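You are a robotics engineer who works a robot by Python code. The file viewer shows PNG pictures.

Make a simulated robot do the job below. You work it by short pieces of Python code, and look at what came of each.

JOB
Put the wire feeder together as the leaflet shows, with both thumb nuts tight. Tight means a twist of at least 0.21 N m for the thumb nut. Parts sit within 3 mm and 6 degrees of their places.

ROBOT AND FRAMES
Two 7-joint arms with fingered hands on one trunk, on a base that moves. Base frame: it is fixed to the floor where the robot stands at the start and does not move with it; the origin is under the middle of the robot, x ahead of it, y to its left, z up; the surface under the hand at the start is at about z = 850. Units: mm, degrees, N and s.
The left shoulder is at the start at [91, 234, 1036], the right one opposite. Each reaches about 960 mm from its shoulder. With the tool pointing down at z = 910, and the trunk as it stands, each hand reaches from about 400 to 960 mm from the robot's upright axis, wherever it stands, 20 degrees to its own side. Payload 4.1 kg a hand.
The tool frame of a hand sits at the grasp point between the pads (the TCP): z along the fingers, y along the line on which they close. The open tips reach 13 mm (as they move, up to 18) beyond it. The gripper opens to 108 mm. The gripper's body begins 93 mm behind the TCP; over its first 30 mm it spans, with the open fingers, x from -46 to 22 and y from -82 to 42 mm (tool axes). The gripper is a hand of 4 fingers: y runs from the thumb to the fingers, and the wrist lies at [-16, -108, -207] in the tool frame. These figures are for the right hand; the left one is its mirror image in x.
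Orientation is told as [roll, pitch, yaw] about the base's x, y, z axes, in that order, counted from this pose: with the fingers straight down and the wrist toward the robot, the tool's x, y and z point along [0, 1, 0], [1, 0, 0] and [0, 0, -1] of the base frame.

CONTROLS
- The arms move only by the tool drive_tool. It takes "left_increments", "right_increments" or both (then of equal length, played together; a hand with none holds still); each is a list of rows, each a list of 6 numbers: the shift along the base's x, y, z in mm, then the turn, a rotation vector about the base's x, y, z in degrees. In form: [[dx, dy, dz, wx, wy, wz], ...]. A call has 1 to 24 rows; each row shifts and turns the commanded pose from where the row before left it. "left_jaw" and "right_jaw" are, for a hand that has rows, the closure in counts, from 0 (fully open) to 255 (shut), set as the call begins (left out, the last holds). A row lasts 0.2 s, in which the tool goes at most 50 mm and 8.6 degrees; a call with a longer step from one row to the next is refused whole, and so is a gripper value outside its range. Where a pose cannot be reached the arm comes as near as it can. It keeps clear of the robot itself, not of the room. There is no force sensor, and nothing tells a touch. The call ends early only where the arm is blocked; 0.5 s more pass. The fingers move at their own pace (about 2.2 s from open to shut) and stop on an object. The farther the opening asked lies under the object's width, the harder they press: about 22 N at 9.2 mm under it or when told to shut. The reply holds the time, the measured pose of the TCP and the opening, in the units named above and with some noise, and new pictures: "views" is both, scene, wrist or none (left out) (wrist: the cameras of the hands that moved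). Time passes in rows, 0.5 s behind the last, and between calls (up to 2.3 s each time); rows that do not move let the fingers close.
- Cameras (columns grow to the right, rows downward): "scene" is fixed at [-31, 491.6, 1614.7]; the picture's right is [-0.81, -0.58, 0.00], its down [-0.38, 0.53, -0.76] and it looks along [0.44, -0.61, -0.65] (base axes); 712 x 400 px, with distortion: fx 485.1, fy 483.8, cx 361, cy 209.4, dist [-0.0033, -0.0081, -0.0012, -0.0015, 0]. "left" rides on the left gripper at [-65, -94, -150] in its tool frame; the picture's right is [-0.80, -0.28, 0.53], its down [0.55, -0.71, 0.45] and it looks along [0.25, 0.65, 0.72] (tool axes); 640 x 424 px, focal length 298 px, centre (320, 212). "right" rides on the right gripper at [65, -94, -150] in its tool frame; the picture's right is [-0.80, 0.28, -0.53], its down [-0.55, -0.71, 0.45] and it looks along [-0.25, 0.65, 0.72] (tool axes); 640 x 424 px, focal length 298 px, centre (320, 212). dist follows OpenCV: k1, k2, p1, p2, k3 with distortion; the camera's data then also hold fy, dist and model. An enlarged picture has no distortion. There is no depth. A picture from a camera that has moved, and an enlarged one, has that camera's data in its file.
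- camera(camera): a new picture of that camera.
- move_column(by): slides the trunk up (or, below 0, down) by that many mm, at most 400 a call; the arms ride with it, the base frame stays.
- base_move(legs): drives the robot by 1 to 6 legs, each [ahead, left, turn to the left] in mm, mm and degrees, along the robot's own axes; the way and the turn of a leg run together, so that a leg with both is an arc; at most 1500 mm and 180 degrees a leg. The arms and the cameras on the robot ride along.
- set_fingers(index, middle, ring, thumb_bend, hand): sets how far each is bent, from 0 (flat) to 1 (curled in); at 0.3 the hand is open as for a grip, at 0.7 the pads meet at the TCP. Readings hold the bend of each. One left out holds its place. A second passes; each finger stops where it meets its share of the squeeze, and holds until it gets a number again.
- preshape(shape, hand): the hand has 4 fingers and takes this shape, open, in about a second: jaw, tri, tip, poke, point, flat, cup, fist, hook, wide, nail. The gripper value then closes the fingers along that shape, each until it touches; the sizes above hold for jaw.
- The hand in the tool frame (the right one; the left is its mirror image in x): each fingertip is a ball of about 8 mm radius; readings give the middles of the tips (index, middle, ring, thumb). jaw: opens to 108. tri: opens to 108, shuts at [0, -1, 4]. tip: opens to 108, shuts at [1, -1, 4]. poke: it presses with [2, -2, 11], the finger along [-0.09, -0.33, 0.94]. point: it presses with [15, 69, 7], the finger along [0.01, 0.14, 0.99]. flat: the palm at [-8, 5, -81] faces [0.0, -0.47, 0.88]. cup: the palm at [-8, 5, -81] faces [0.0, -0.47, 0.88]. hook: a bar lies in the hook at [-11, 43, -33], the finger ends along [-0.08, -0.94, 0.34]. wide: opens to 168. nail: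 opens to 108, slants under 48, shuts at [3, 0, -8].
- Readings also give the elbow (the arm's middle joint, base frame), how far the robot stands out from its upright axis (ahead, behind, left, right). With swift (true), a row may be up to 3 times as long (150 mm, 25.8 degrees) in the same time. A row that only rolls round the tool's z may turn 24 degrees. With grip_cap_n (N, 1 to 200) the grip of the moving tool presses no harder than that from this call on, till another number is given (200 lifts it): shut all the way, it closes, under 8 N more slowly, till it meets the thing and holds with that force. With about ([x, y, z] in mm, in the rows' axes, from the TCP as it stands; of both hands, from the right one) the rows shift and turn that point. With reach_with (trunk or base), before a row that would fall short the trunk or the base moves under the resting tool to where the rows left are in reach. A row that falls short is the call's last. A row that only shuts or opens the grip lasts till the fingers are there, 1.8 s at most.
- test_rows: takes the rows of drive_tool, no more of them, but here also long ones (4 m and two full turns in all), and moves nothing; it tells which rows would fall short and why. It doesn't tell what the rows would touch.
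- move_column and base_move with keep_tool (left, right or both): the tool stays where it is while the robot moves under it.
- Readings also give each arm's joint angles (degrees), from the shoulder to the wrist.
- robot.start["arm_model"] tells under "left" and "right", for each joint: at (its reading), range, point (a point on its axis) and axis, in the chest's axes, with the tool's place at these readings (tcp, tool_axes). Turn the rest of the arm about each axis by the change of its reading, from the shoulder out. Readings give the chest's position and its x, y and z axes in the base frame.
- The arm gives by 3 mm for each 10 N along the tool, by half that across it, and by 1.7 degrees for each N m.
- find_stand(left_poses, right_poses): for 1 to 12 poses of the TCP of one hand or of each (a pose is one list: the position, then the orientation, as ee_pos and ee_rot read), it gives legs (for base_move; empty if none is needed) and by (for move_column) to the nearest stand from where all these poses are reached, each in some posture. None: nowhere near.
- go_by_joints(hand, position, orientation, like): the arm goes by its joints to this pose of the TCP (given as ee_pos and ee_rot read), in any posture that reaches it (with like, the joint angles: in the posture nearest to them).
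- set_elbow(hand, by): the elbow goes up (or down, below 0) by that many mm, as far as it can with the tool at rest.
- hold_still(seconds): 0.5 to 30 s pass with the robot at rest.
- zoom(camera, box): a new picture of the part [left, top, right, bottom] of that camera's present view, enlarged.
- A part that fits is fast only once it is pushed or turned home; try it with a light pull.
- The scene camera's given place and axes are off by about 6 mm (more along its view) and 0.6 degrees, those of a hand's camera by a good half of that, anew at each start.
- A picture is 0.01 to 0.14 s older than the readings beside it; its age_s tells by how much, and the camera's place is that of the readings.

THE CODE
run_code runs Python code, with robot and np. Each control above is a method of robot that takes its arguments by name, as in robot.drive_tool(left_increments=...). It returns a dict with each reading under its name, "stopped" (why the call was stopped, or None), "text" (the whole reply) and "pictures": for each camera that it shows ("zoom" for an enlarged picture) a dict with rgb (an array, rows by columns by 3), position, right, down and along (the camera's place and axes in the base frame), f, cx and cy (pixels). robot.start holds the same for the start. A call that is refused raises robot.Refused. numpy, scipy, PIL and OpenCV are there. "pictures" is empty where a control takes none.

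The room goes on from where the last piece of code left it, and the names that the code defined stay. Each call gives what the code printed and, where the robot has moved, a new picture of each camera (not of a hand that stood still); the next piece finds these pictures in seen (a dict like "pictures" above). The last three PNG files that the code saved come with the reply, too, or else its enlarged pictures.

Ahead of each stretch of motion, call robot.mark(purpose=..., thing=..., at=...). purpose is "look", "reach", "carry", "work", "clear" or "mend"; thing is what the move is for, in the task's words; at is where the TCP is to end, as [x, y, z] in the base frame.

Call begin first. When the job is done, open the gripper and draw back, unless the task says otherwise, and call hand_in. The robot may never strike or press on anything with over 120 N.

Request:
begin()

```text
The code runs in /workdir/runs/start0.
time_s: 0.0
left_ee_pos: [646.1, 189.2, 1101.4]
left_ee_rot: [0.0, 0.1, 0.1]
left_opening: 107.6
left_shape: jaw
left_bend: [0.3, 0.3, 0.3, 0.3]
left_fingertips: [[-8.6, 61.0, 4.0], [9.6, 61.1, 4.4], [27.5, 62.3, -0.1], [6.9, -60.9, 2.4]]
left_joint angles: [80.7, 48.7, -29.2, 108.7, 65.7, -115.5, 59.7]
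left_elbow: [425.3, 420.2, 1066.9]
right_ee_pos: [504.5, -298.8, 1200.4]
right_ee_rot: [-0.1, 0.1, 0.0]
right_opening: 107.7
right_shape: jaw
right_bend: [0.3, 0.3, 0.3, 0.3]
right_fingertips: [[9.0, 61.1, 3.3], [-9.5, 62.0, 4.7], [-28.1, 62.6, 0.3], [-6.5, -60.8, 1.9]]
right_joint angles: [93.7, 77.0, -30.1, 94.6, -92.8, 113.3, -141.8]
right_elbow: [296.5, -529.9, 1173.9]
trunk travel left (down, up): [-525.0, 415.0]
robot x, y, heading: [-4.3, 4.2, -0.2]
stands out: [729.0, 289.0, 501.0, 611.0]
chest position: [4.5, -0.1, 1018.2]
chest axes: [[1.0, 0.0, -0.0041], [0.0, 1.0, 0.0006], [0.0041, -0.0006, 1.0]]
at 0 s; pictures: scene, right, left
```

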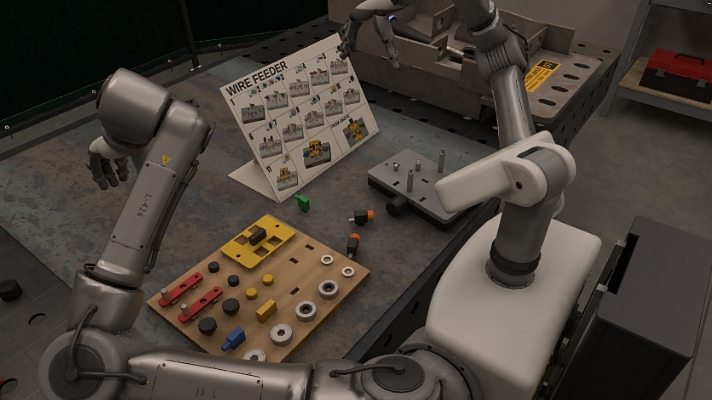

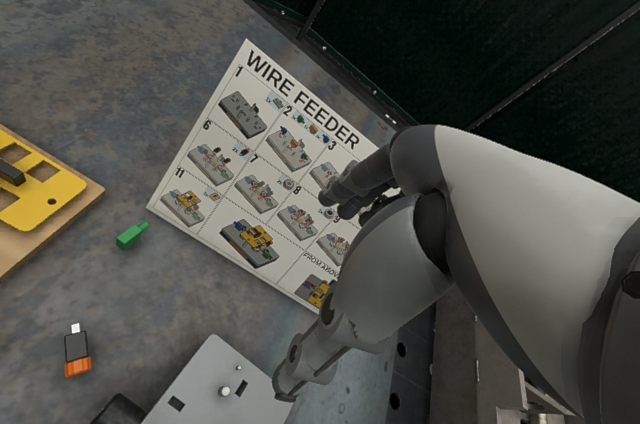

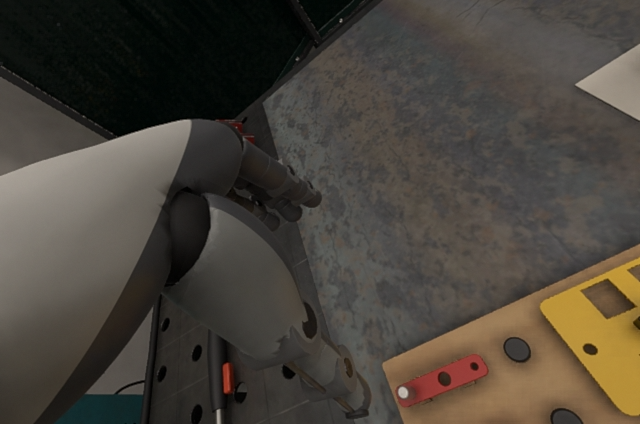

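```python
from PIL import Image
import cv2
print(robot.start.keys())
print(robot.start['arm_model'])
def save(p,name,scale=1):
    im=Image.fromarray(np.asarray(p['rgb']).astype(np.uint8))
    if scale!=1: im=im.resize((int(im.width*scale),int(im.height*scale)),Image.LANCZOS)
    im.save(name)
r=robot.zoom(camera='scene',box=[215,30,385,205])
z=r['pictures']['zoom']; print({k:v for k,v in z.items() if k!='rgb'}, z['rgb'].shape)
save(z,'a.png')
r=robot.zoom(camera='right',box=[140,30,380,320])
z=r['pictures']['zoom']; print({k:v for k,v in z.items() if k!='rgb'}, z['rgb'].shape)
save(z,'b.png')
```

```text
dict_keys(['stopped', 'text', 'time_s', 'left_ee_pos', 'left_ee_rot', 'left_opening', 'left_shape', 'left_bend', 'left_fingertips', 'left_joint angles', 'left_elbow', 'right_ee_pos', 'right_ee_rot', 'right_opening', 'right_shape', 'right_bend', 'right_fingertips', 'right_joint angles', 'right_elbow', 'trunk travel left (down, up)', 'robot x, y, heading', 'stands out', 'chest position', 'chest axes', 'pictures', 'arm_model'])
{'left': {'at': [80.7, 48.74, -29.23, 108.67, 65.71, -115.52, 59.73], 'range': [[-66.0, 170.0], [-23.0, 147.0], [-147.0, 147.0], [2.0, 144.0], [-164.0, 164.0], [-115.0, 115.0], [-172.0, 172.0]], 'point': [[65.8, 166.3, 0.5], [87.2, 234.5, 17.9], [183.8, 296.6, 20.9], [421.5, 421.3, 48.8], [461.2, 348.7, 121.7], [528.5, 206.8, 294.8], [561.9, 206.8, 251.1]], 'axis': [[0.0012, -0.9555, -0.2949], [0.1578, -0.291, 0.9436], [-0.8409, -0.5406, -0.0261], [0.3747, -0.5467, -0.7488], [-0.1007, 0.7789, -0.6191], [-0.6859, -0.5051, -0.5238], [-0.607, 0.0001, 0.7947]], 'slides': [False, False, False, False, False, False, False], 'tcp': [638.1, 190.6, 88.6], 'tool_axes': [[-0.0009, 1.0, -0.0008], [1.0, 0.0009, 0.0064], [0.0064, -0.0008, -1.0]]}, 'right': {'at':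 [93.69, 76.95, -30.08, 94.56, -92.76, 113.35, -141.8], 'range': [[-66.0, 170.0], [-23.0, 147.0], [-147.0, 147.0], [2.0, 144.0], [-164.0, 164.0], [-115.0, 115.0], [-172.0, 172.0]], 'point': [[65.8, -165.0, 0.7], [87.4, -231.8, 22.9], [145.0, -325.4, 56.1], [291.2, -528.1, 158.0], [343.0, -492.5, 248.6], [385.5, -313.7, 393.1], [418.9, -313.7, 349.4]], 'axis': [[-0.0012, -0.9552, 0.2961], [0.0682, -0.2955, -0.9529], [0.5013, -0.8156, 0.2888], [-0.7806, -0.2823, 0.5576], [0.3323, 0.5682, 0.7528], [-0.4912, 0.7856, -0.3761], [0.6075, -0.0004, -0.7943]], 'slides': [False, False, False, False, False, False, False], 'tcp': [495.2, -297.6, 186.9], 'tool_axes': [[-0.0001, 1.0, -0.0006], [1.0, 0.0001, 0.0072], [0.0072, -0.0006, -1.0]]}}
{'position': array([ -31. ,  491.6, 1614.7]), 'right': array([-0.8126, -0.5829,  0.    ]), 'down': array([-0.3816,  0.5319, -0.756 ]), 'along': array([ 0.4406, -0.6143, -0.6546]), 'f': 1099.8, 'cx': 493.9, 'cy': 407.5, 'age_s': 0.047} (398, 712, 3)
{'position': array([ 411.4, -233.4, 1350.8]), 'right': array([ 0.284 , -0.7976,  0.5321]), 'down': array([-0.7048, -0.5499, -0.4483]), 'along': array([ 0.6501, -0.2477, -0.7184]), 'f': 435.1, 'cx': 407.7, 'cy': 266.1, 'age_s': 0.037} (424, 640, 3)
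at 0 s; pictures: a.png, b.png
```

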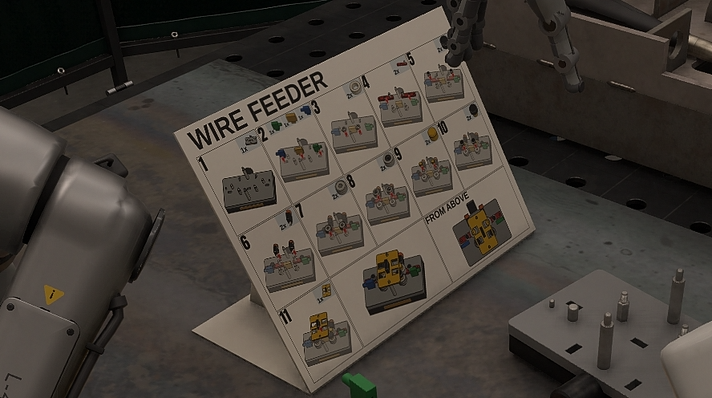

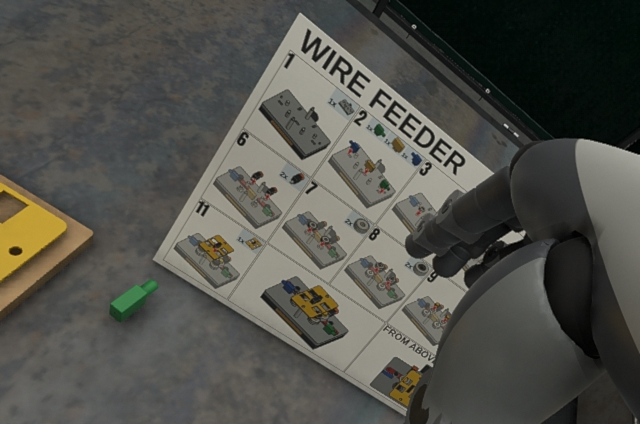

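```python
def Z(cam,box,name=None,scale=1):
    r=robot.zoom(camera=cam,box=[int(b) for b in box]); z=r['pictures']['zoom']
    if name: save(z,name,scale)
    return z
Z('scene',[225,70,325,126],'a.png',2)
Z('scene',[285,45,365,105],'b.png',2)
Z('scene',[245,110,345,170],'c.png',2)
```

```text
at 0 s; pictures: a.png, b.png, c.png
```

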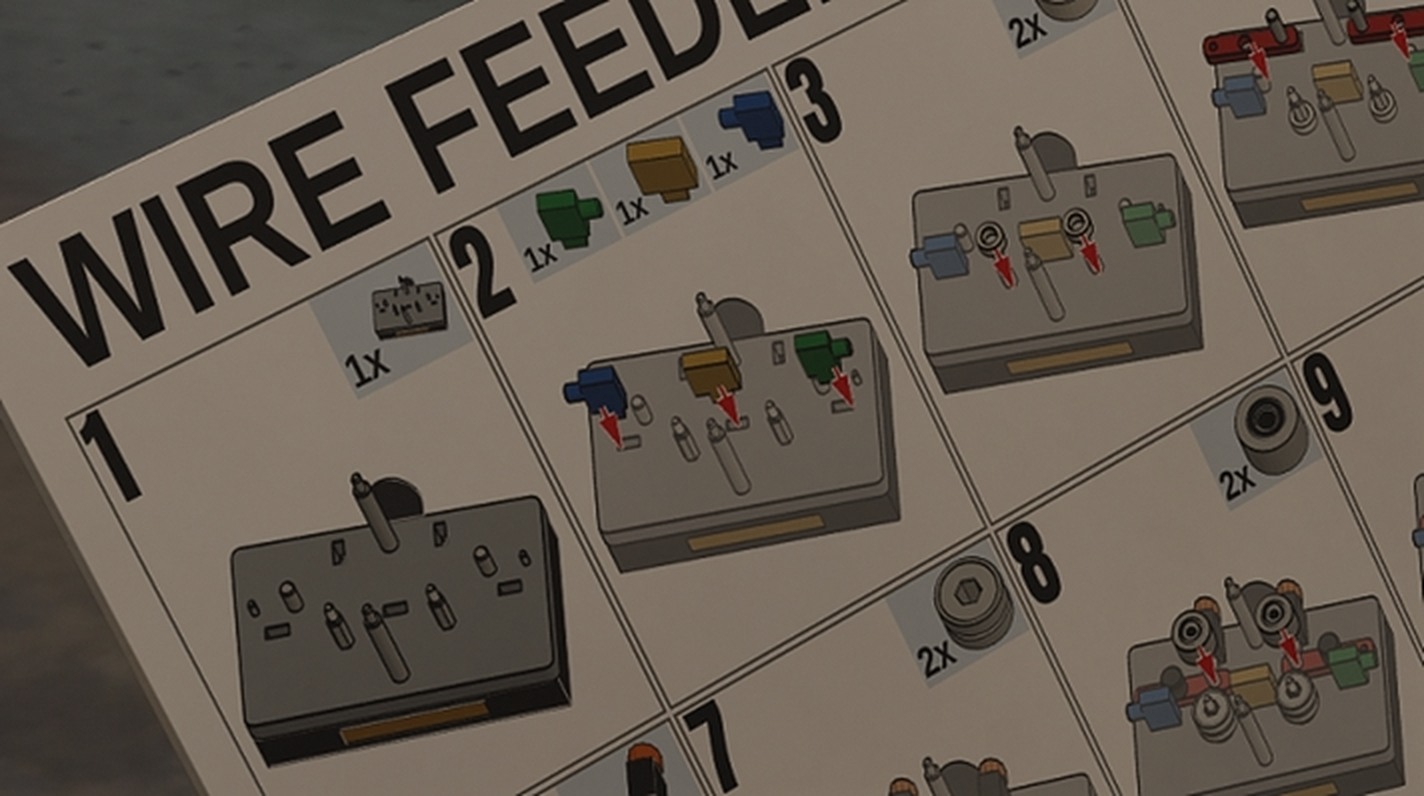

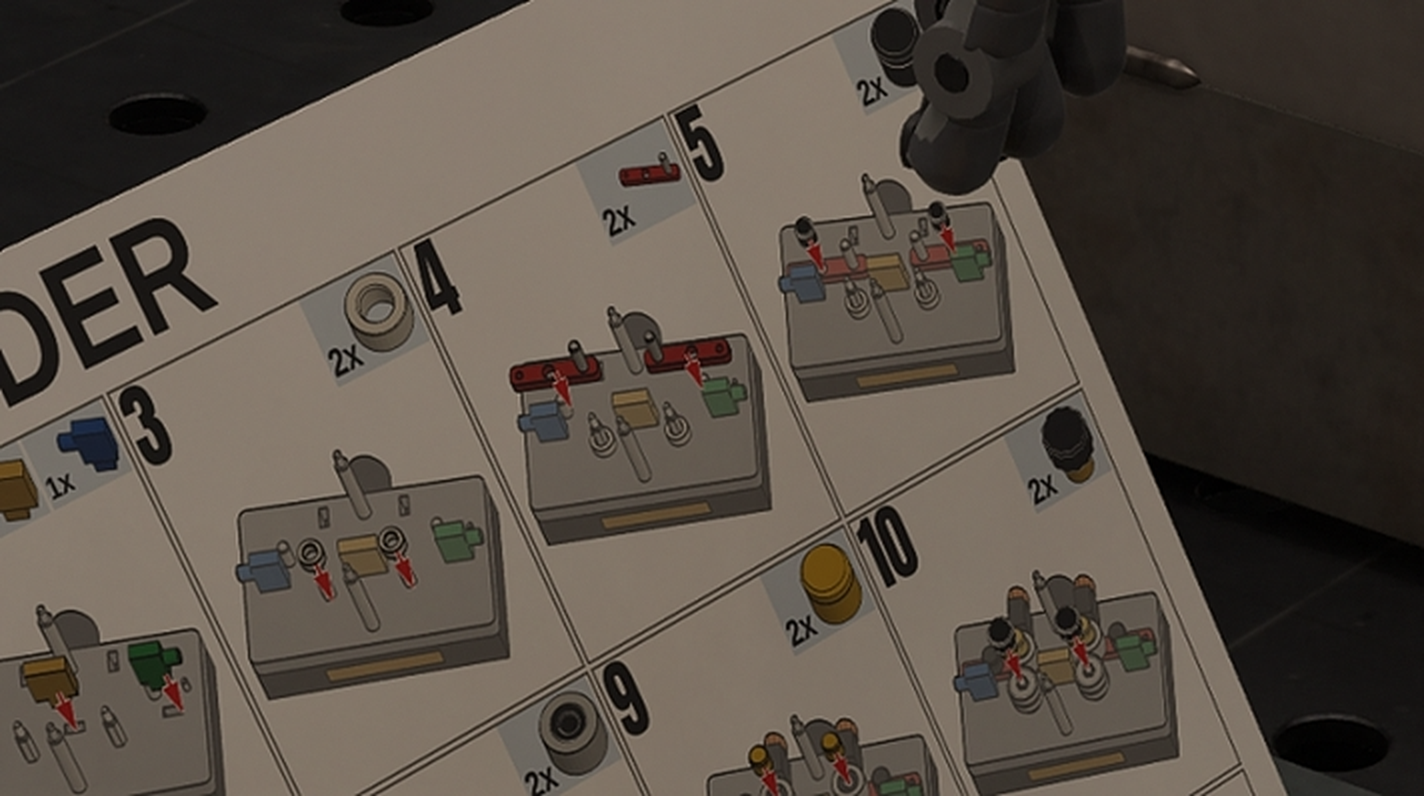

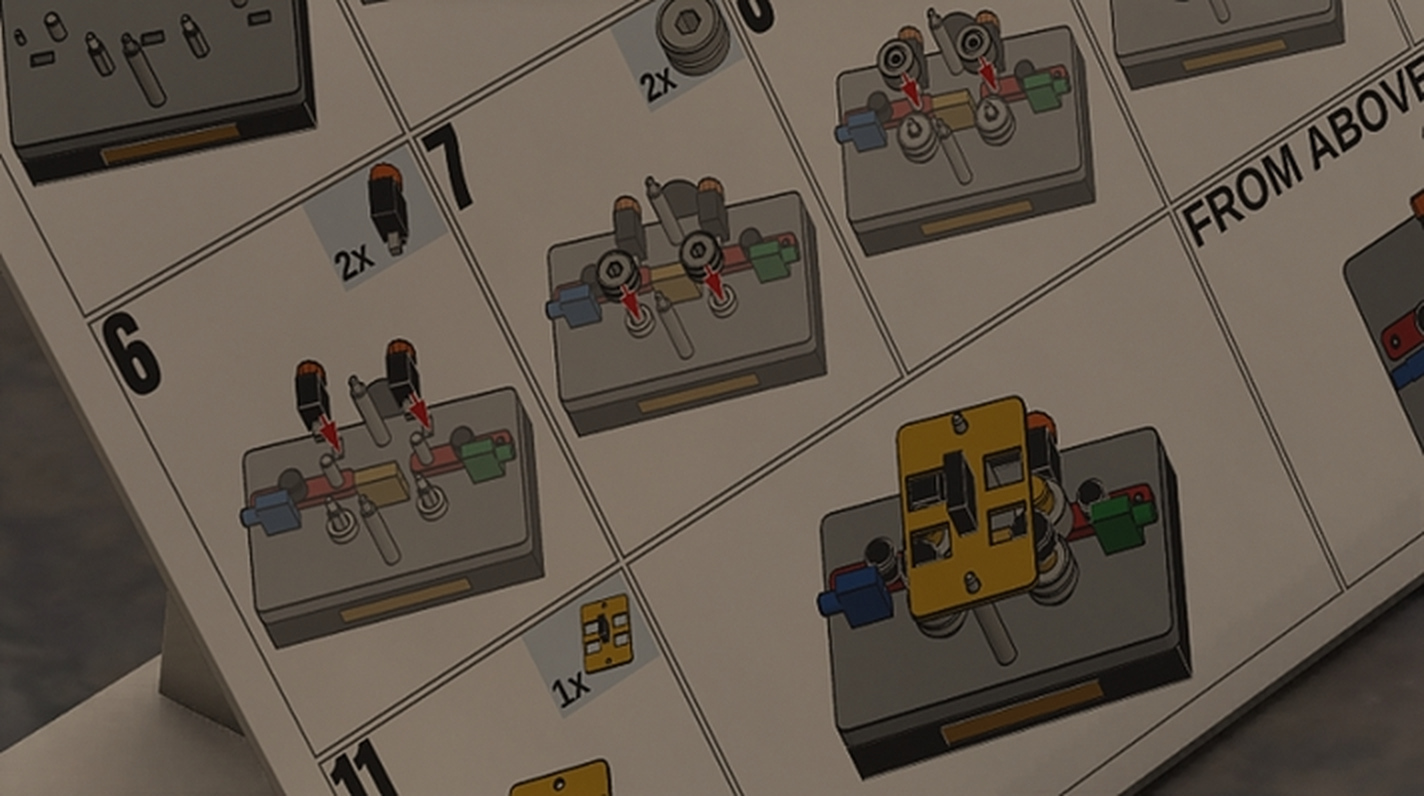

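```python
Z('scene',[310,85,385,150],'a.png',2)
Z('scene',[262,135,342,195],'b.png',2)
Z('scene',[140,205,380,370],'c.png',2)
```

```text
at 0 s; pictures: a.png, b.png, c.png
```

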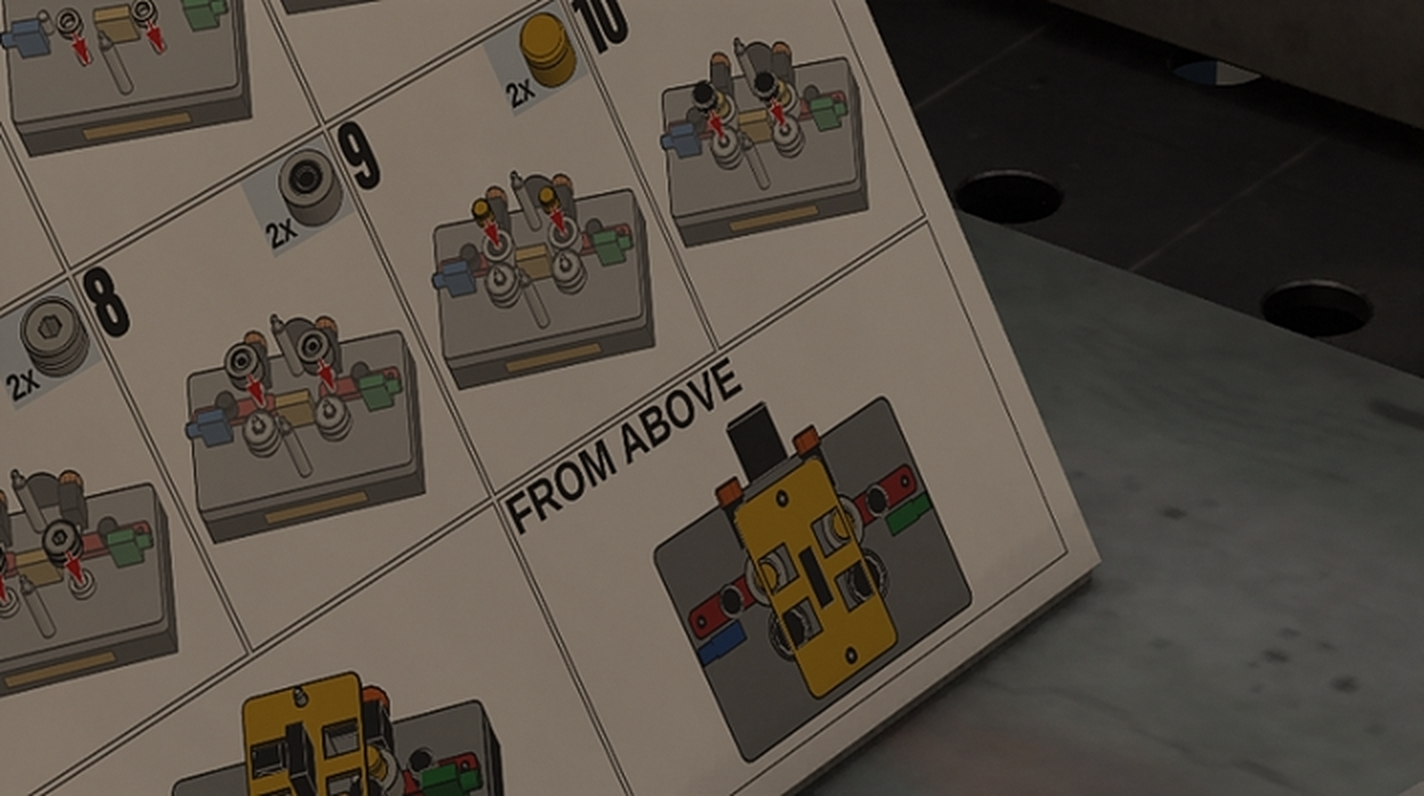

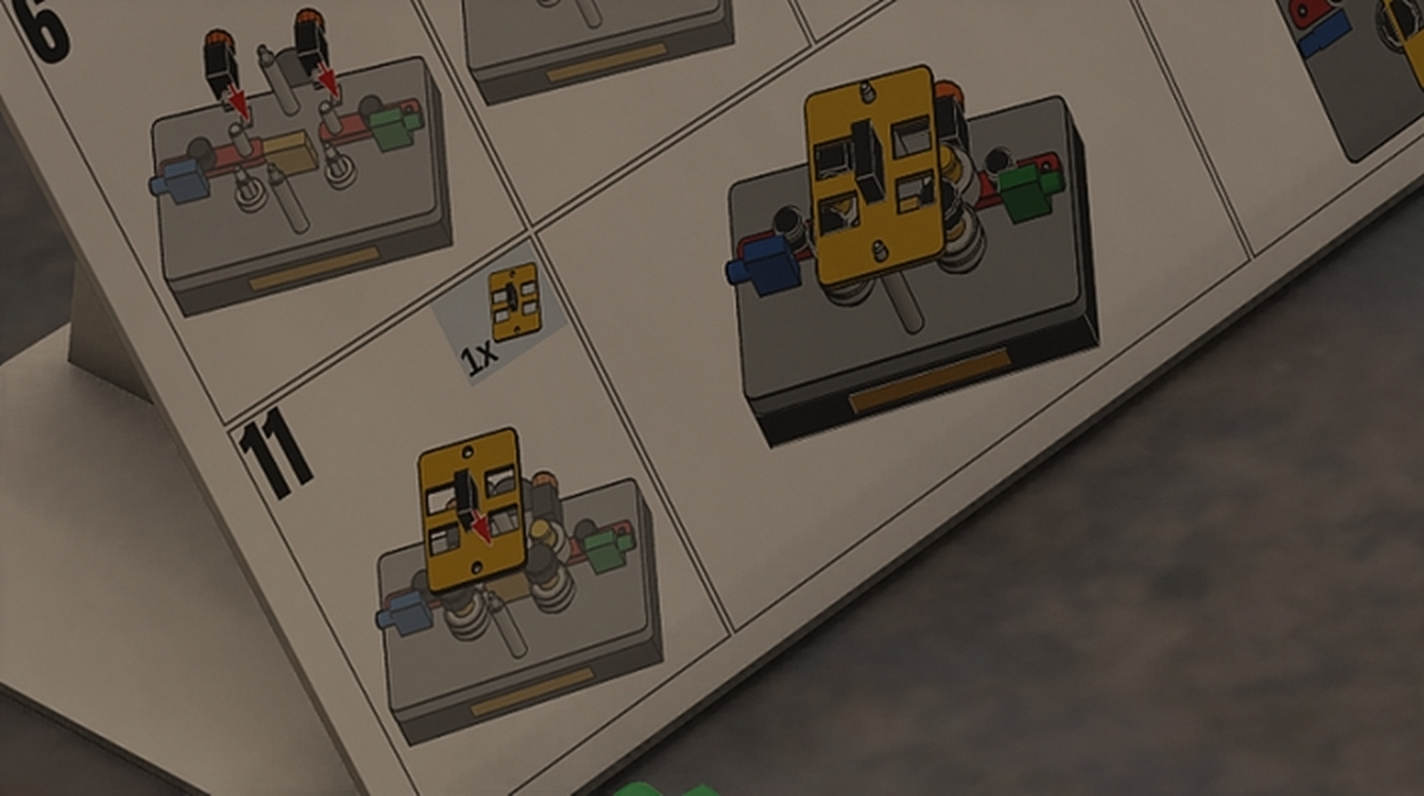

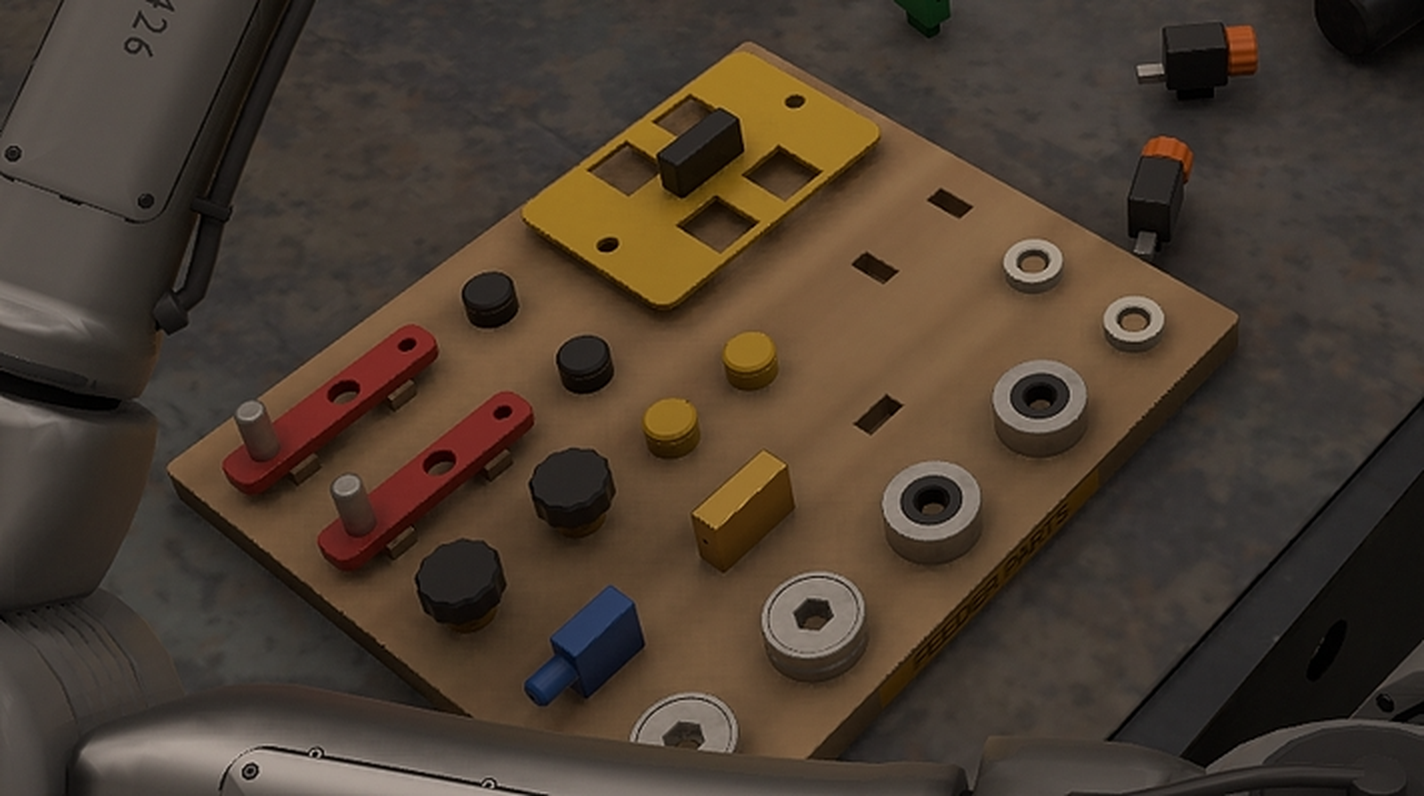

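```python
Z('scene',[355,140,475,230],'a.png',2)
Z('scene',[280,185,390,265],'b.png',2)
Z('right',[0,180,320,424],'c.png',2)
```

```text
at 0 s; pictures: a.png, b.png, c.png
```

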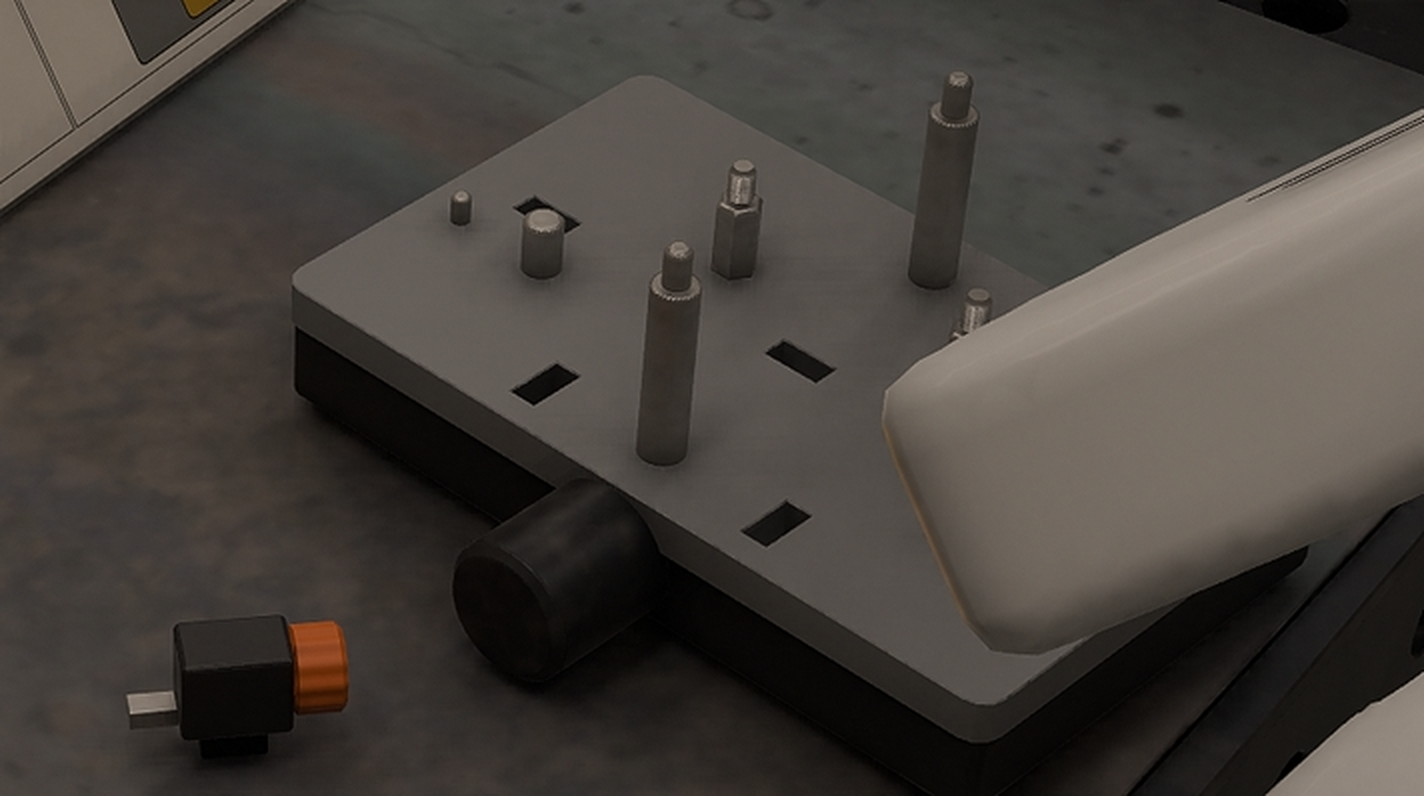

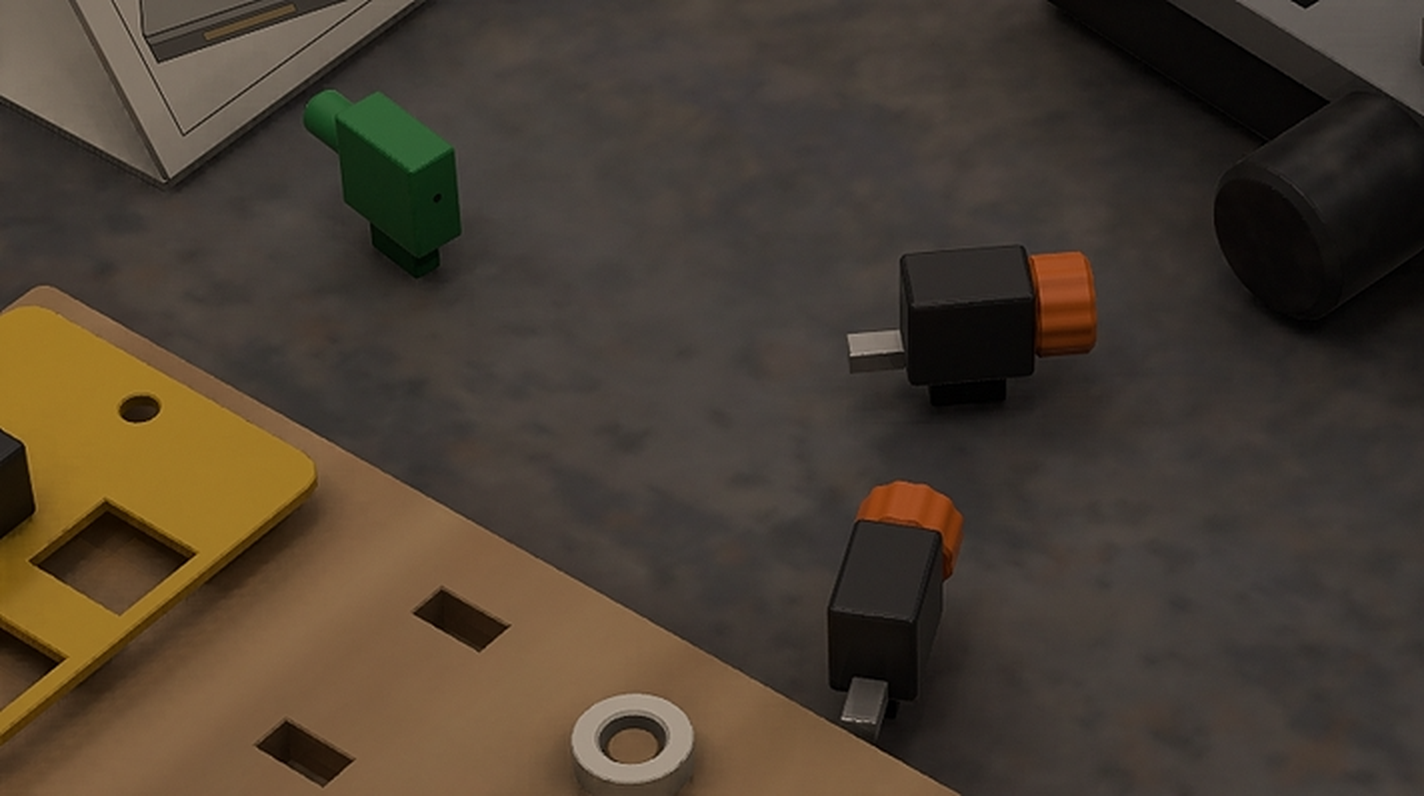

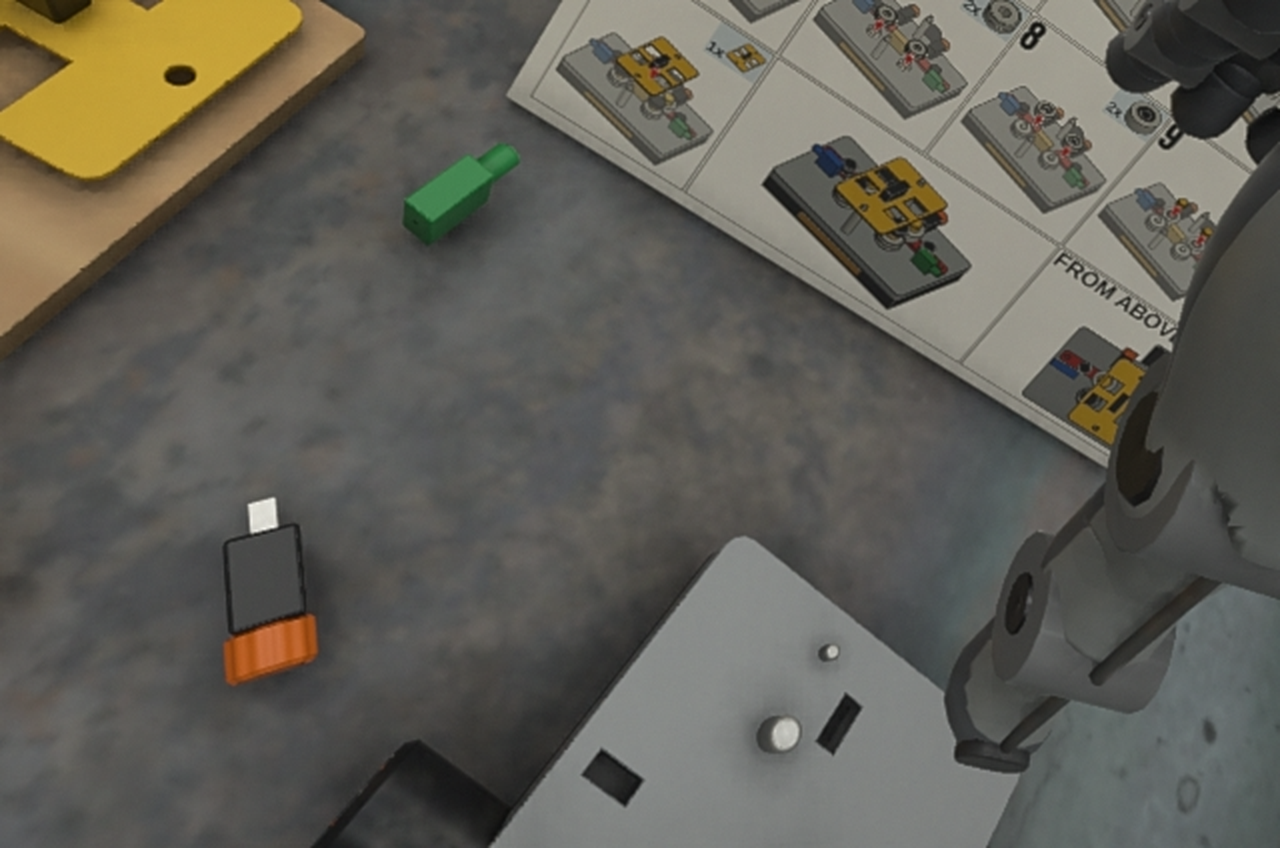

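```python
import numpy as np, pickle, copy
from scipy.spatial.transform import Rotation as Rot
from scipy.optimize import least_squares
np.set_printoptions(precision=2,suppress=True,linewidth=160)
def Rcam(p):
    M=np.array([p['right'],p['down'],p['along']],float).T
    U,_,Vt=np.linalg.svd(M); return U@Vt
def ray(p,u,v):
    d=Rcam(p)@np.array([(u-p['cx'])/p['f'],(v-p['cy'])/p.get('fy',p['f']),1.0]); return np.array(p['position'],float),d/np.linalg.norm(d)
def hit(p,u,v,z):
    o,d=ray(p,u,v); return o+d*(z-o[2])/d[2]
def proj(p,X):
    X=np.atleast_2d(X); c=(X-np.array(p['position']))@Rcam(p)
    return np.c_[p['cx']+p['f']*c[:,0]/c[:,2],p['cy']+p.get('fy',p['f'])*c[:,1]/c[:,2]]
def tri(obs):
    A=np.zeros((3,3));b=np.zeros(3);rs=[]
    for p,u,v in obs:
        o,d=ray(p,u,v);M=np.eye(3)-np.outer(d,d);A+=M;b+=M@o;rs.append((o,M))
    X=np.linalg.solve(A,b)
    return X,np.array([np.linalg.norm(M@(X-o)) for o,M in rs])
PICS={}
PICS['s_base0']=Z('scene',[355,140,475,230])
PICS['s_loose0']=Z('scene',[280,185,390,265])
PICS['s_board0']=Z('scene',[140,205,380,370])
PICS['r0']=Z('right',[0,180,320,424])
PICS['l0']=Z('left',[370,240,640,424],'a.png',2)
for k,v in PICS.items(): print(k,{a:b for a,b in v.items() if a!='rgb'})
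s=PICS['s_base0']; r=PICS['r0']
for n,a,b in [('smallpin',(461,195),(831,651)),('pivot',(544,219),(784,732)),('slotT',(546,384),(613,777)),('slotG',(546,215),(839,724))]:
    print(n,tri([(s,a[0]/2,a[1]/2),(r,b[0]/2,b[1]/2)]))
s=PICS['s_loose0']
for n,a,b in [('greenhole',(437,198),(416,222)),('guardhole',(139,408),(180,75)),('leaf',(167,183),(507,96)),('tenstip',(849,335),(275,497))]:
    print(n,tri([(s,a[0]/2,a[1]/2),(r,b[0]/2,b[1]/2)]))
r=robot.camera(camera='scene'); print(r['text']); print({a:b for a,b in r['pictures']['scene'].items() if a!='rgb'})
```

```text
s_base0 {'position': array([ -31. ,  491.6, 1614.7]), 'right': array([-0.81, -0.58,  0.  ]), 'down': array([-0.38,  0.53, -0.76]), 'along': array([ 0.44, -0.61, -0.65]), 'f': 2137.1, 'cx': 117.6, 'cy': 306.3, 'age_s': 0.047}
s_loose0 {'position': array([ -31. ,  491.6, 1614.7]), 'right': array([-0.81, -0.58,  0.  ]), 'down': array([-0.38,  0.53, -0.76]), 'along': array([ 0.44, -0.61, -0.65]), 'f': 2405.1, 'cx': 484.6, 'cy': 121.2, 'age_s': 0.047}
s_board0 {'position': array([ -31. ,  491.6, 1614.7]), 'right': array([-0.81, -0.58,  0.  ]), 'down': array([-0.38,  0.53, -0.76]), 'along': array([ 0.44, -0.61, -0.65]), 'f': 1163.0, 'cx': 598.0, 'cy': 10.6, 'age_s': 0.047}
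r0 {'position': array([ 411.4, -233.4, 1350.8]), 'right': array([ 0.28, -0.8 ,  0.53]), 'down': array([-0.7 , -0.55, -0.45]), 'along': array([ 0.65, -0.25, -0.72]), 'f': 517.1, 'cx': 556.1, 'cy': 55.6, 'age_s': 0.037}
l0 {'position': array([ 554.5,  121.9, 1251.2]), 'right': array([-0.28, -0.8 , -0.53]), 'down': array([-0.71,  0.55, -0.45]), 'along': array([ 0.65,  0.25, -0.72]), 'f': 685.8, 'cx': -97.4, 'cy': -64.5, 'age_s': 0.054}
smallpin (array([ 497.18, -360.66,  905.98]), array([3.1, 3.1]))
pivot (array([ 465.55, -354.15,  914.81]), array([3.01, 3.01]))
slotT (array([ 435.24, -309.25,  898.46]), array([3.11, 3.11]))
slotG (array([ 477.99, -377.6 ,  897.41]), array([3.73, 3.73]))
greenhole (array([ 572.57, -136.71,  881.24]), array([1.09, 1.09]))
guardhole (array([577.11, -39.69, 884.75]), array([0.63, 0.63]))
leaf (array([ 650.63, -123.47,  856.74]), array([0.52, 0.52]))
tenstip (array([ 470.1 , -162.48,  872.86]), array([1.78, 1.78]))
taken
{'position': array([ -31. ,  491.6, 1614.7]), 'right': array([-0.81, -0.58,  0.  ]), 'down': array([-0.38,  0.53, -0.76]), 'along': array([ 0.44, -0.61, -0.65]), 'f': 485.1, 'cx': 361.0, 'cy': 209.4, 'fy': 483.8, 'dist': array([-0.  , -0.01, -0.  , -0.  ,  0.  ]), 'model': 'radial', 'age_s': 0.047}
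at 0 s; pictures: a.png
```

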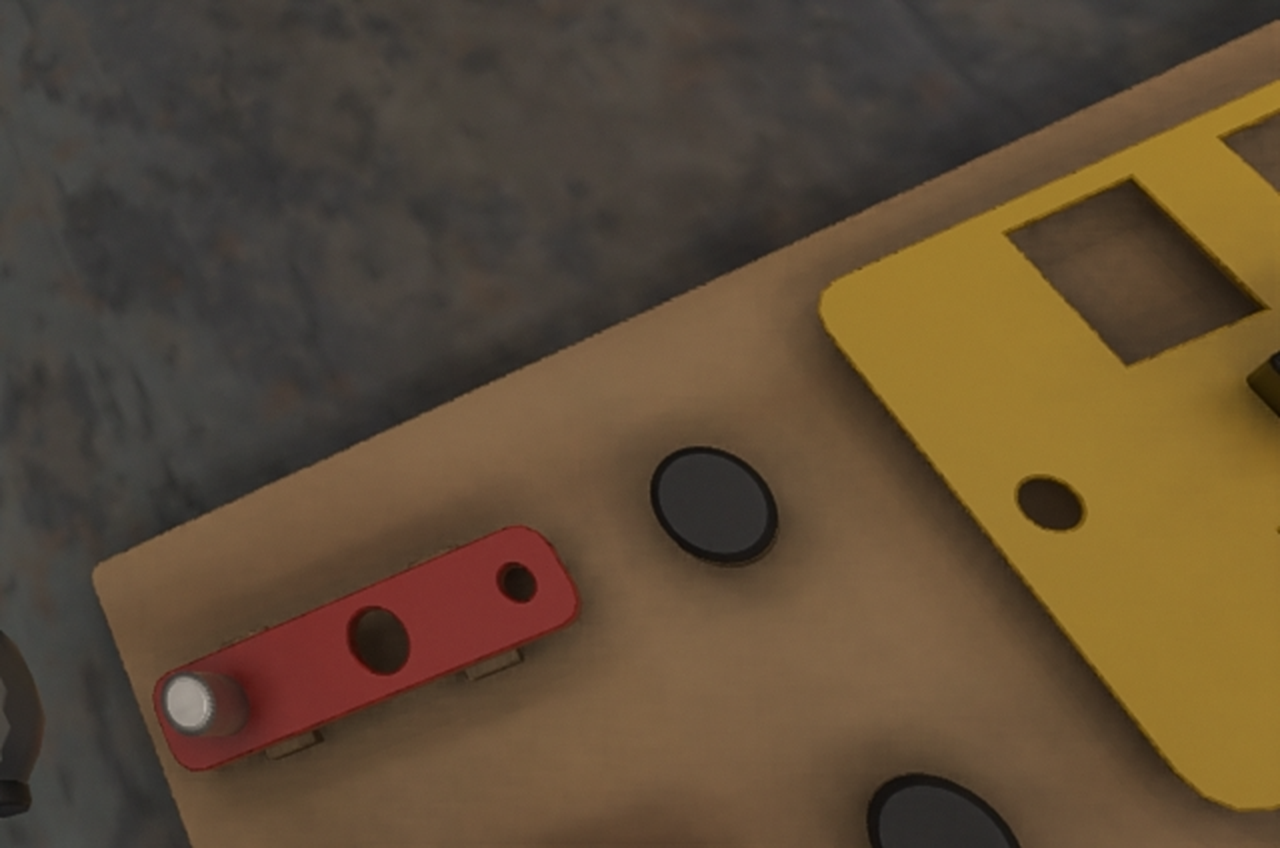

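```python
s=PICS['s_board0']; l=PICS['l0']
for n,a,b in [('guardhole2',(607,244),(1050,502)),('cap1',(490,291),(713,504)),('armhole',(407,344),(517,581)),('armpiv',(344,391),(378,640)),('axle',(250,409),(187,701)),('corner',(168,467),(93,572))]:
    print(n,tri([(s,a[0]/2,a[1]/2),(l,b[0]/2,b[1]/2)]))
for n,(u,v),z in [('c1',(748,41),872),('c2',(1238,315),872),('sp1',(1033,261),882),('sp2',(1134,319),882),('pr1',(1040,394),890),('pr2',(932,497),890),('dr1',(814,612),890),('dr2',(685,735),890),('brass',(740,490),900),('blue',(594,620),900),('y1',(750,352),888),('y2',(671,419),888),('k1',(490,291),888),('k2',(584,355),888),('nut1',(571,480),903),('nut2',(460,575),903),('arm1',(344,391),888),('arm2',(440,462),888),('guard',(700,140),905)]:
    print(n,hit(s,u/2,v/2,z))
s=PICS['s_base0']
for n,(u,v),z in [('smallpin',(460,219),897),('pivot',(542,266),897),('hex1',(734,266),897),('post1',(662,449),897),('post2',(933,275),897),('slotG',(546,215),897),('slotC',(800,361),897),('slotT1',(546,384),897),('slotT2',(776,523),897),('c1',(645,70),897),('c2',(283,280),897),('c3',(990,712),897)]:
    print(n,hit(s,u/2,v/2,z))
```

```text
guardhole2 (array([574.44,  70.86, 890.03]), array([6.69, 6.69]))
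cap1 (array([595.74, 119.17, 887.6 ]), array([5.4, 5.4]))
armhole (array([597.38, 161.17, 890.99]), array([5.19, 5.19]))
armpiv (array([597.84, 193.22, 891.43]), array([4.67, 4.67]))
axle (array([598.94, 230.94, 915.77]), array([3.84, 3.84]))
corner (array([638.22, 253.69, 874.41]), array([3.66, 3.66]))
c1 [636.23 -67.35 872.  ]
c2 [343.03 -60.54 872.  ]
sp1 [427.32 -27.12 882.  ]
sp2 [372.14 -25.85 882.  ]
pr1 [374.39  33.91 890.  ]
pr2 [376.28  98.17 890.  ]
dr1 [377.43 163.36 890.  ]
dr2 [379.36 227.57 890.  ]
brass [432.21 143.7  900.  ]
blue [434.14 216.82 900.  ]
y1 [485.96  84.56 888.  ]
y2 [486.99 128.42 888.  ]
k1 [598.48 123.82 888.  ]
k2 [540.05 125.35 888.  ]
nut1 [485.86 179.23 903.  ]
nut2 [486.52 233.04 903.  ]
arm1 [604.53 195.01 888.  ]
arm2 [544.99 196.46 888.  ]
guard [577.53  17.77 905.  ]
smallpin [ 500.26 -359.75  897.  ]
pivot [ 468.88 -354.28  897.  ]
hex1 [ 424.73 -385.95  897.  ]
post1 [ 398.11 -303.17  897.  ]
post2 [ 376.9 -415.   897. ]
slotG [ 481.26 -375.8   897.  ]
slotC [ 387.44 -358.47  897.  ]
slotT1 [ 438.7  -309.01  897.  ]
slotT2 [ 357.55 -294.01  897.  ]
c1 [ 497.23 -456.15  897.  ]
c2 [ 524.61 -306.11  897.  ]
c3 [ 276.77 -260.99  897.  ]
at 0 s; pictures: none, as the robot has not moved
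```

```python
AM=robot.start['arm_model']
R0=np.array([[0,1,0],[1,0,0],[0,0,-1]],float).T
def Rtool(rpy): return Rot.from_euler('xyz',rpy,degrees=True).as_matrix()@R0
def rpy_of(R): return Rot.from_matrix(R@R0.T).as_euler('xyz',degrees=True)
def rodr(a,t):
    K=np.array([[0,-a[2],a[1]],[a[2],0,-a[0]],[-a[1],a[0],0]]); return np.eye(3)+np.sin(t)*K+(1-np.cos(t))*K@K
MOD={}
for h in AM:
    m=AM[h]; ax=np.array(m['axis']); ax/=np.linalg.norm(ax,axis=1)[:,None]
    T=np.array(m['tool_axes']).T; U,_,Vt=np.linalg.svd(T)
    MOD[h]=dict(at=np.array(m['at']),pt=np.array(m['point']),ax=ax,tcp=np.array(m['tcp']),T=U@Vt,rg=np.array(m['range']))
def fk(h,q,full=False):
    m=MOD[h]; R=np.eye(3); t=np.zeros(3); P=[];A=[]
    for i in range(7):
        P.append(R@m['pt'][i]+t); A.append(R@m['ax'][i])
        Ri=rodr(m['ax'][i],np.radians(q[i]-m['at'][i])); t=t+R@(m['pt'][i]-Ri@m['pt'][i]); R=R@Ri
    p=R@m['tcp']+t; Rt=R@m['T']
    return (p,Rt,np.array(P),np.array(A)) if full else (p,Rt)
def ik(h,p,R,q0,margin=3,it=60):
    m=MOD[h]; q=np.array(q0,float); lo=m['rg'][:,0]+margin; hi=m['rg'][:,1]-margin; mid=(lo+hi)/2; q=np.clip(q,lo,hi)
    for k in range(it):
        pp,RR,P,A=fk(h,q,True)
        e=np.r_[(p-pp)/300,Rot.from_matrix(R@RR.T).as_rotvec()]
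        if np.linalg.norm(e)<1e-3: return q,True
        J=np.vstack([np.cross(A,pp-P).T/300,A.T]); w=np.ones(7)
        for _ in range(3):
            Jw=J*w; dq=w*(Jw.T@np.linalg.solve(Jw@Jw.T+1e-3*np.eye(6),e))
            bad=((q>=hi-1e-6)&(dq>0))|((q<=lo+1e-6)&(dq<0))
            if not bad.any(): break
            w[bad]=0
        dq=np.degrees(dq); n=np.abs(dq).max()
        if n>15: dq*=15/n
        q=np.clip(q+dq,lo,hi)
    return q,False
def yawrange(h,pos,chest,q0=None):
    q0=MOD[h]['at'] if q0 is None else q0
    p=np.array(pos)-np.array(chest)
    # go there along a straight line
    p0,Rr=fk(h,q0); q=q0; y0=0
    for t in np.linspace(0,1,8)[1:]:
        q,ok=ik(h,p0+(p-p0)*t,Rtool([0,0,y0]),q,margin=0.5)
    if not ok: return None
    out=[]
    for sg in (-1,1):
        qq=q.copy(); y=y0
        while abs(y)<260:
            q2,ok=ik(h,p,Rtool([0,0,y+sg*10]),qq,margin=0.5)
            if not ok or np.abs(q2-qq).max()>45: break
            qq=q2;y+=sg*10
        out.append(y)
    return out,np.round(q)
pts={'blueS':(294,-341,925),'greenS':(481,-376,925),'T2':(410,-100,880),'T1':(445,-185,880),'sp2':(372,-26,880),'dr2':(379,228,885),'arm1':(600,195,890)}
for chest in [(0,0,1018),(-150,0,1018),(-150,0,1200),(-150,0,1350),(-50,0,1350)]:
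    print('chest',chest)
    for n,p in pts.items(): print('  ',n,'R',yawrange('right',p,chest),'L',yawrange('left',p,chest))
```

```text
chest (0, 0, 1018)
   blueS R None L ([-200, 60], array([ 116.,  -14.,  -65.,   98.,   75., -111.,  131.]))
   greenS R ([-260, 20], array([  36.,  105.,  -24.,  121.,  -93.,   62., -141.])) L ([-130, 20], array([ 107.,  -16.,  -65.,   68.,   57., -101.,  100.]))
   T2 R ([-260, 60], array([  79.,   50.,  -50.,  140., -112.,  110.,  -83.])) L ([-260, 100], array([  92.,   20.,  -71.,  136.,   65., -114.,  129.]))
   T1 R ([-260, 50], array([  66.,   68.,  -41.,  138., -112.,   98., -102.])) L ([-260, 100], array([  91.,    9.,  -70.,  118.,   59., -114.,  119.]))
   sp2 R ([-260, 80], array([  89.,   34.,  -58.,  137., -110.,  114.,  -67.])) L None
   dr2 R ([-260, 90], array([ 104.,    2.,  -65.,   96., -116.,  108.,  -71.])) L None
   arm1 R ([-80, 60], array([  95.,   11.,  -60.,   74., -127.,   95., -104.])) L ([-240, 140], array([  54.,   51.,  -36.,  129.,   50., -105.,   67.]))
chest (-150, 0, 1018)
   blueS R ([-260, 20], array([  38.,  107.,  -22.,  129.,  -94.,   64., -132.])) L ([-160, 50], array([ 105.,  -11.,  -66.,   84.,   60., -107.,  109.]))
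   greenS R ([-260, 10], array([  56.,   79.,  -33.,   96., -105.,   77., -151.])) L None
   T2 R ([-260, 50], array([  74.,   51.,  -50.,  116., -121.,   97., -109.])) L ([-250, 120], array([  77.,   18.,  -61.,  114.,   46., -112.,   94.]))
   T1 R ([-260, 40], array([  67.,   61.,  -44.,  112., -119.,   89., -122.])) L ([-150, 90], array([  83.,    8.,  -62.,   94.,   44., -106.,   90.]))
   sp2 R ([-260, 60], array([  81.,   41.,  -54.,  117., -122.,  103.,  -97.])) L ([-260, 110], array([  75.,   29.,  -61.,  130.,   51., -114.,  100.]))
   dr2 R ([-90, 70], array([  97.,    7.,  -62.,   79., -125.,   99.,  -94.])) L ([-250, 130], array([  46.,   58.,  -30.,  143.,   54., -107.,   72.]))
   arm1 R ([-20, 30], array([  98.,    1.,  -55.,   32., -130.,   76., -131.])) L ([-110, 120], array([ 64.,  43., -41.,  97.,  47., -91.,  52.]))
chest (-150, 0, 1200)
   blueS R ([-260, 30], array([  25.,   93.,  -33.,  133., -126.,   59., -119.])) L ([-150, 20], array([  84.,  -17.,  -80.,   81.,   42., -100.,  111.]))
   greenS R ([-260, 10], array([  41.,   74.,  -38.,   98., -118.,   60., -146.])) L None
   T2 R ([-260, 50], array([  57.,   46.,  -58.,  115., -142.,   86., -107.])) L ([-250, 70], array([  60.,   15.,  -73.,  107.,   24., -100.,   92.]))
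   T1 R ([-260, 40], array([  51.,   56.,  -51.,  111., -138.,   77., -118.])) L ([-140, 80], array([ 67.,   4., -74.,  88.,  27., -94.,  91.]))
   sp2 R ([-260, 60], array([  63.,   36.,  -64.,  116., -144.,   94.,  -96.])) L ([-260, 60], array([  53.,   24.,  -72.,  122.,   21., -105.,   92.]))
   dr2 R ([-70, 70], array([  81.,    1.,  -72.,   78., -141.,   91.,  -90.])) L ([-250, 80], array([ 27.,  54., -45., 136.,  24., -89.,  68.]))
   arm1 R ([-10, 30], array([  84.,   -5.,  -58.,   26., -140.,   63., -127.])) L ([-110, 120], array([ 50.,  39., -49.,  92.,  33., -75.,  54.]))
chest (-150, 0, 1350)
   blueS R ([-260, 30], array([  16.,   78.,  -42.,  125., -149.,   54., -117.])) L ([-130, 0], array([ 67., -22., -92.,  65.,  29., -88., 109.]))
   greenS R ([-260, 10], array([  33.,   64.,  -44.,   89., -130.,   47., -145.])) L None
   T2 R ([-260, 50], array([  45.,   40.,  -64.,  104., -157.,   74., -107.])) L ([-170, 80], array([ 48.,  11., -80.,  91.,  11., -85.,  92.]))
   T1 R ([-260, 40], array([  40.,   48.,  -57.,  100., -152.,   64., -118.])) L ([-120, 50], array([ 56.,  -1., -82.,  71.,  17., -78.,  92.]))
   sp2 R ([-260, 140], array([  49.,   32.,  -70.,  105., -160.,   82.,  -98.])) L ([-260, 70], array([ 41.,  21., -79., 105.,   6., -88.,  91.]))
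   dr2 R ([-40, 60], array([  66.,   -5.,  -77.,   66., -154.,   80.,  -91.])) L ([-260, 120], array([ 18.,  47., -54., 118.,   7., -71.,  68.]))
   arm1 R None L ([-80, 90], array([ 43.,  32., -54.,  77.,  24., -58.,  55.]))
chest (-50, 0, 1350)
   blueS R ([-260, 40], array([  -9.,   79.,  -26.,  137., -157.,   56., -115.])) L None
   greenS R ([-260, 20], array([  22.,   74.,  -42.,  107., -137.,   48., -132.])) L None
   T2 R ([-260, 140], array([  43.,   43.,  -71.,  120., -164.,   84.,  -96.])) L ([-260, 60], array([ 45.,  12., -89., 105.,   7., -96., 102.]))
   T1 R ([-260, 120], array([  34.,   53.,  -59.,  118., -159.,   72., -108.])) L ([-160, 80], array([ 52.,   1., -88.,  87.,  14., -90., 102.]))
   sp2 R ([-260, 160], array([  51.,   31.,  -81.,  119., -164.,   93.,  -84.])) L ([-260, 60], array([ 39.,  22., -90., 117.,   1., -99., 100.]))
   dr2 R ([-50, 80], array([  66.,   -6.,  -84.,   80., -154.,   90.,  -79.])) L ([-260, 110], array([  7.,  51., -57., 131.,  -3., -74.,  73.]))
   arm1 R ([-30, 40], array([  68.,   -4.,  -68.,   46., -152.,   66., -108.])) L ([-210, 150], array([ 32.,  39., -55.,  99.,  16., -67.,  63.]))
at 0 s; pictures: none, as the robot has not moved
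```

```python
Z('scene',[300,0,440,80],'a.png',2)
PICS['sb1']=Z('scene',[148,262,266,328],'b.png',2)
PICS['sb2']=Z('scene',[210,295,328,361],'c.png',2)
print(PICS['sb1']['f'])
```

```text
2905.2
at 0 s; pictures: a.png, b.png, c.png
```

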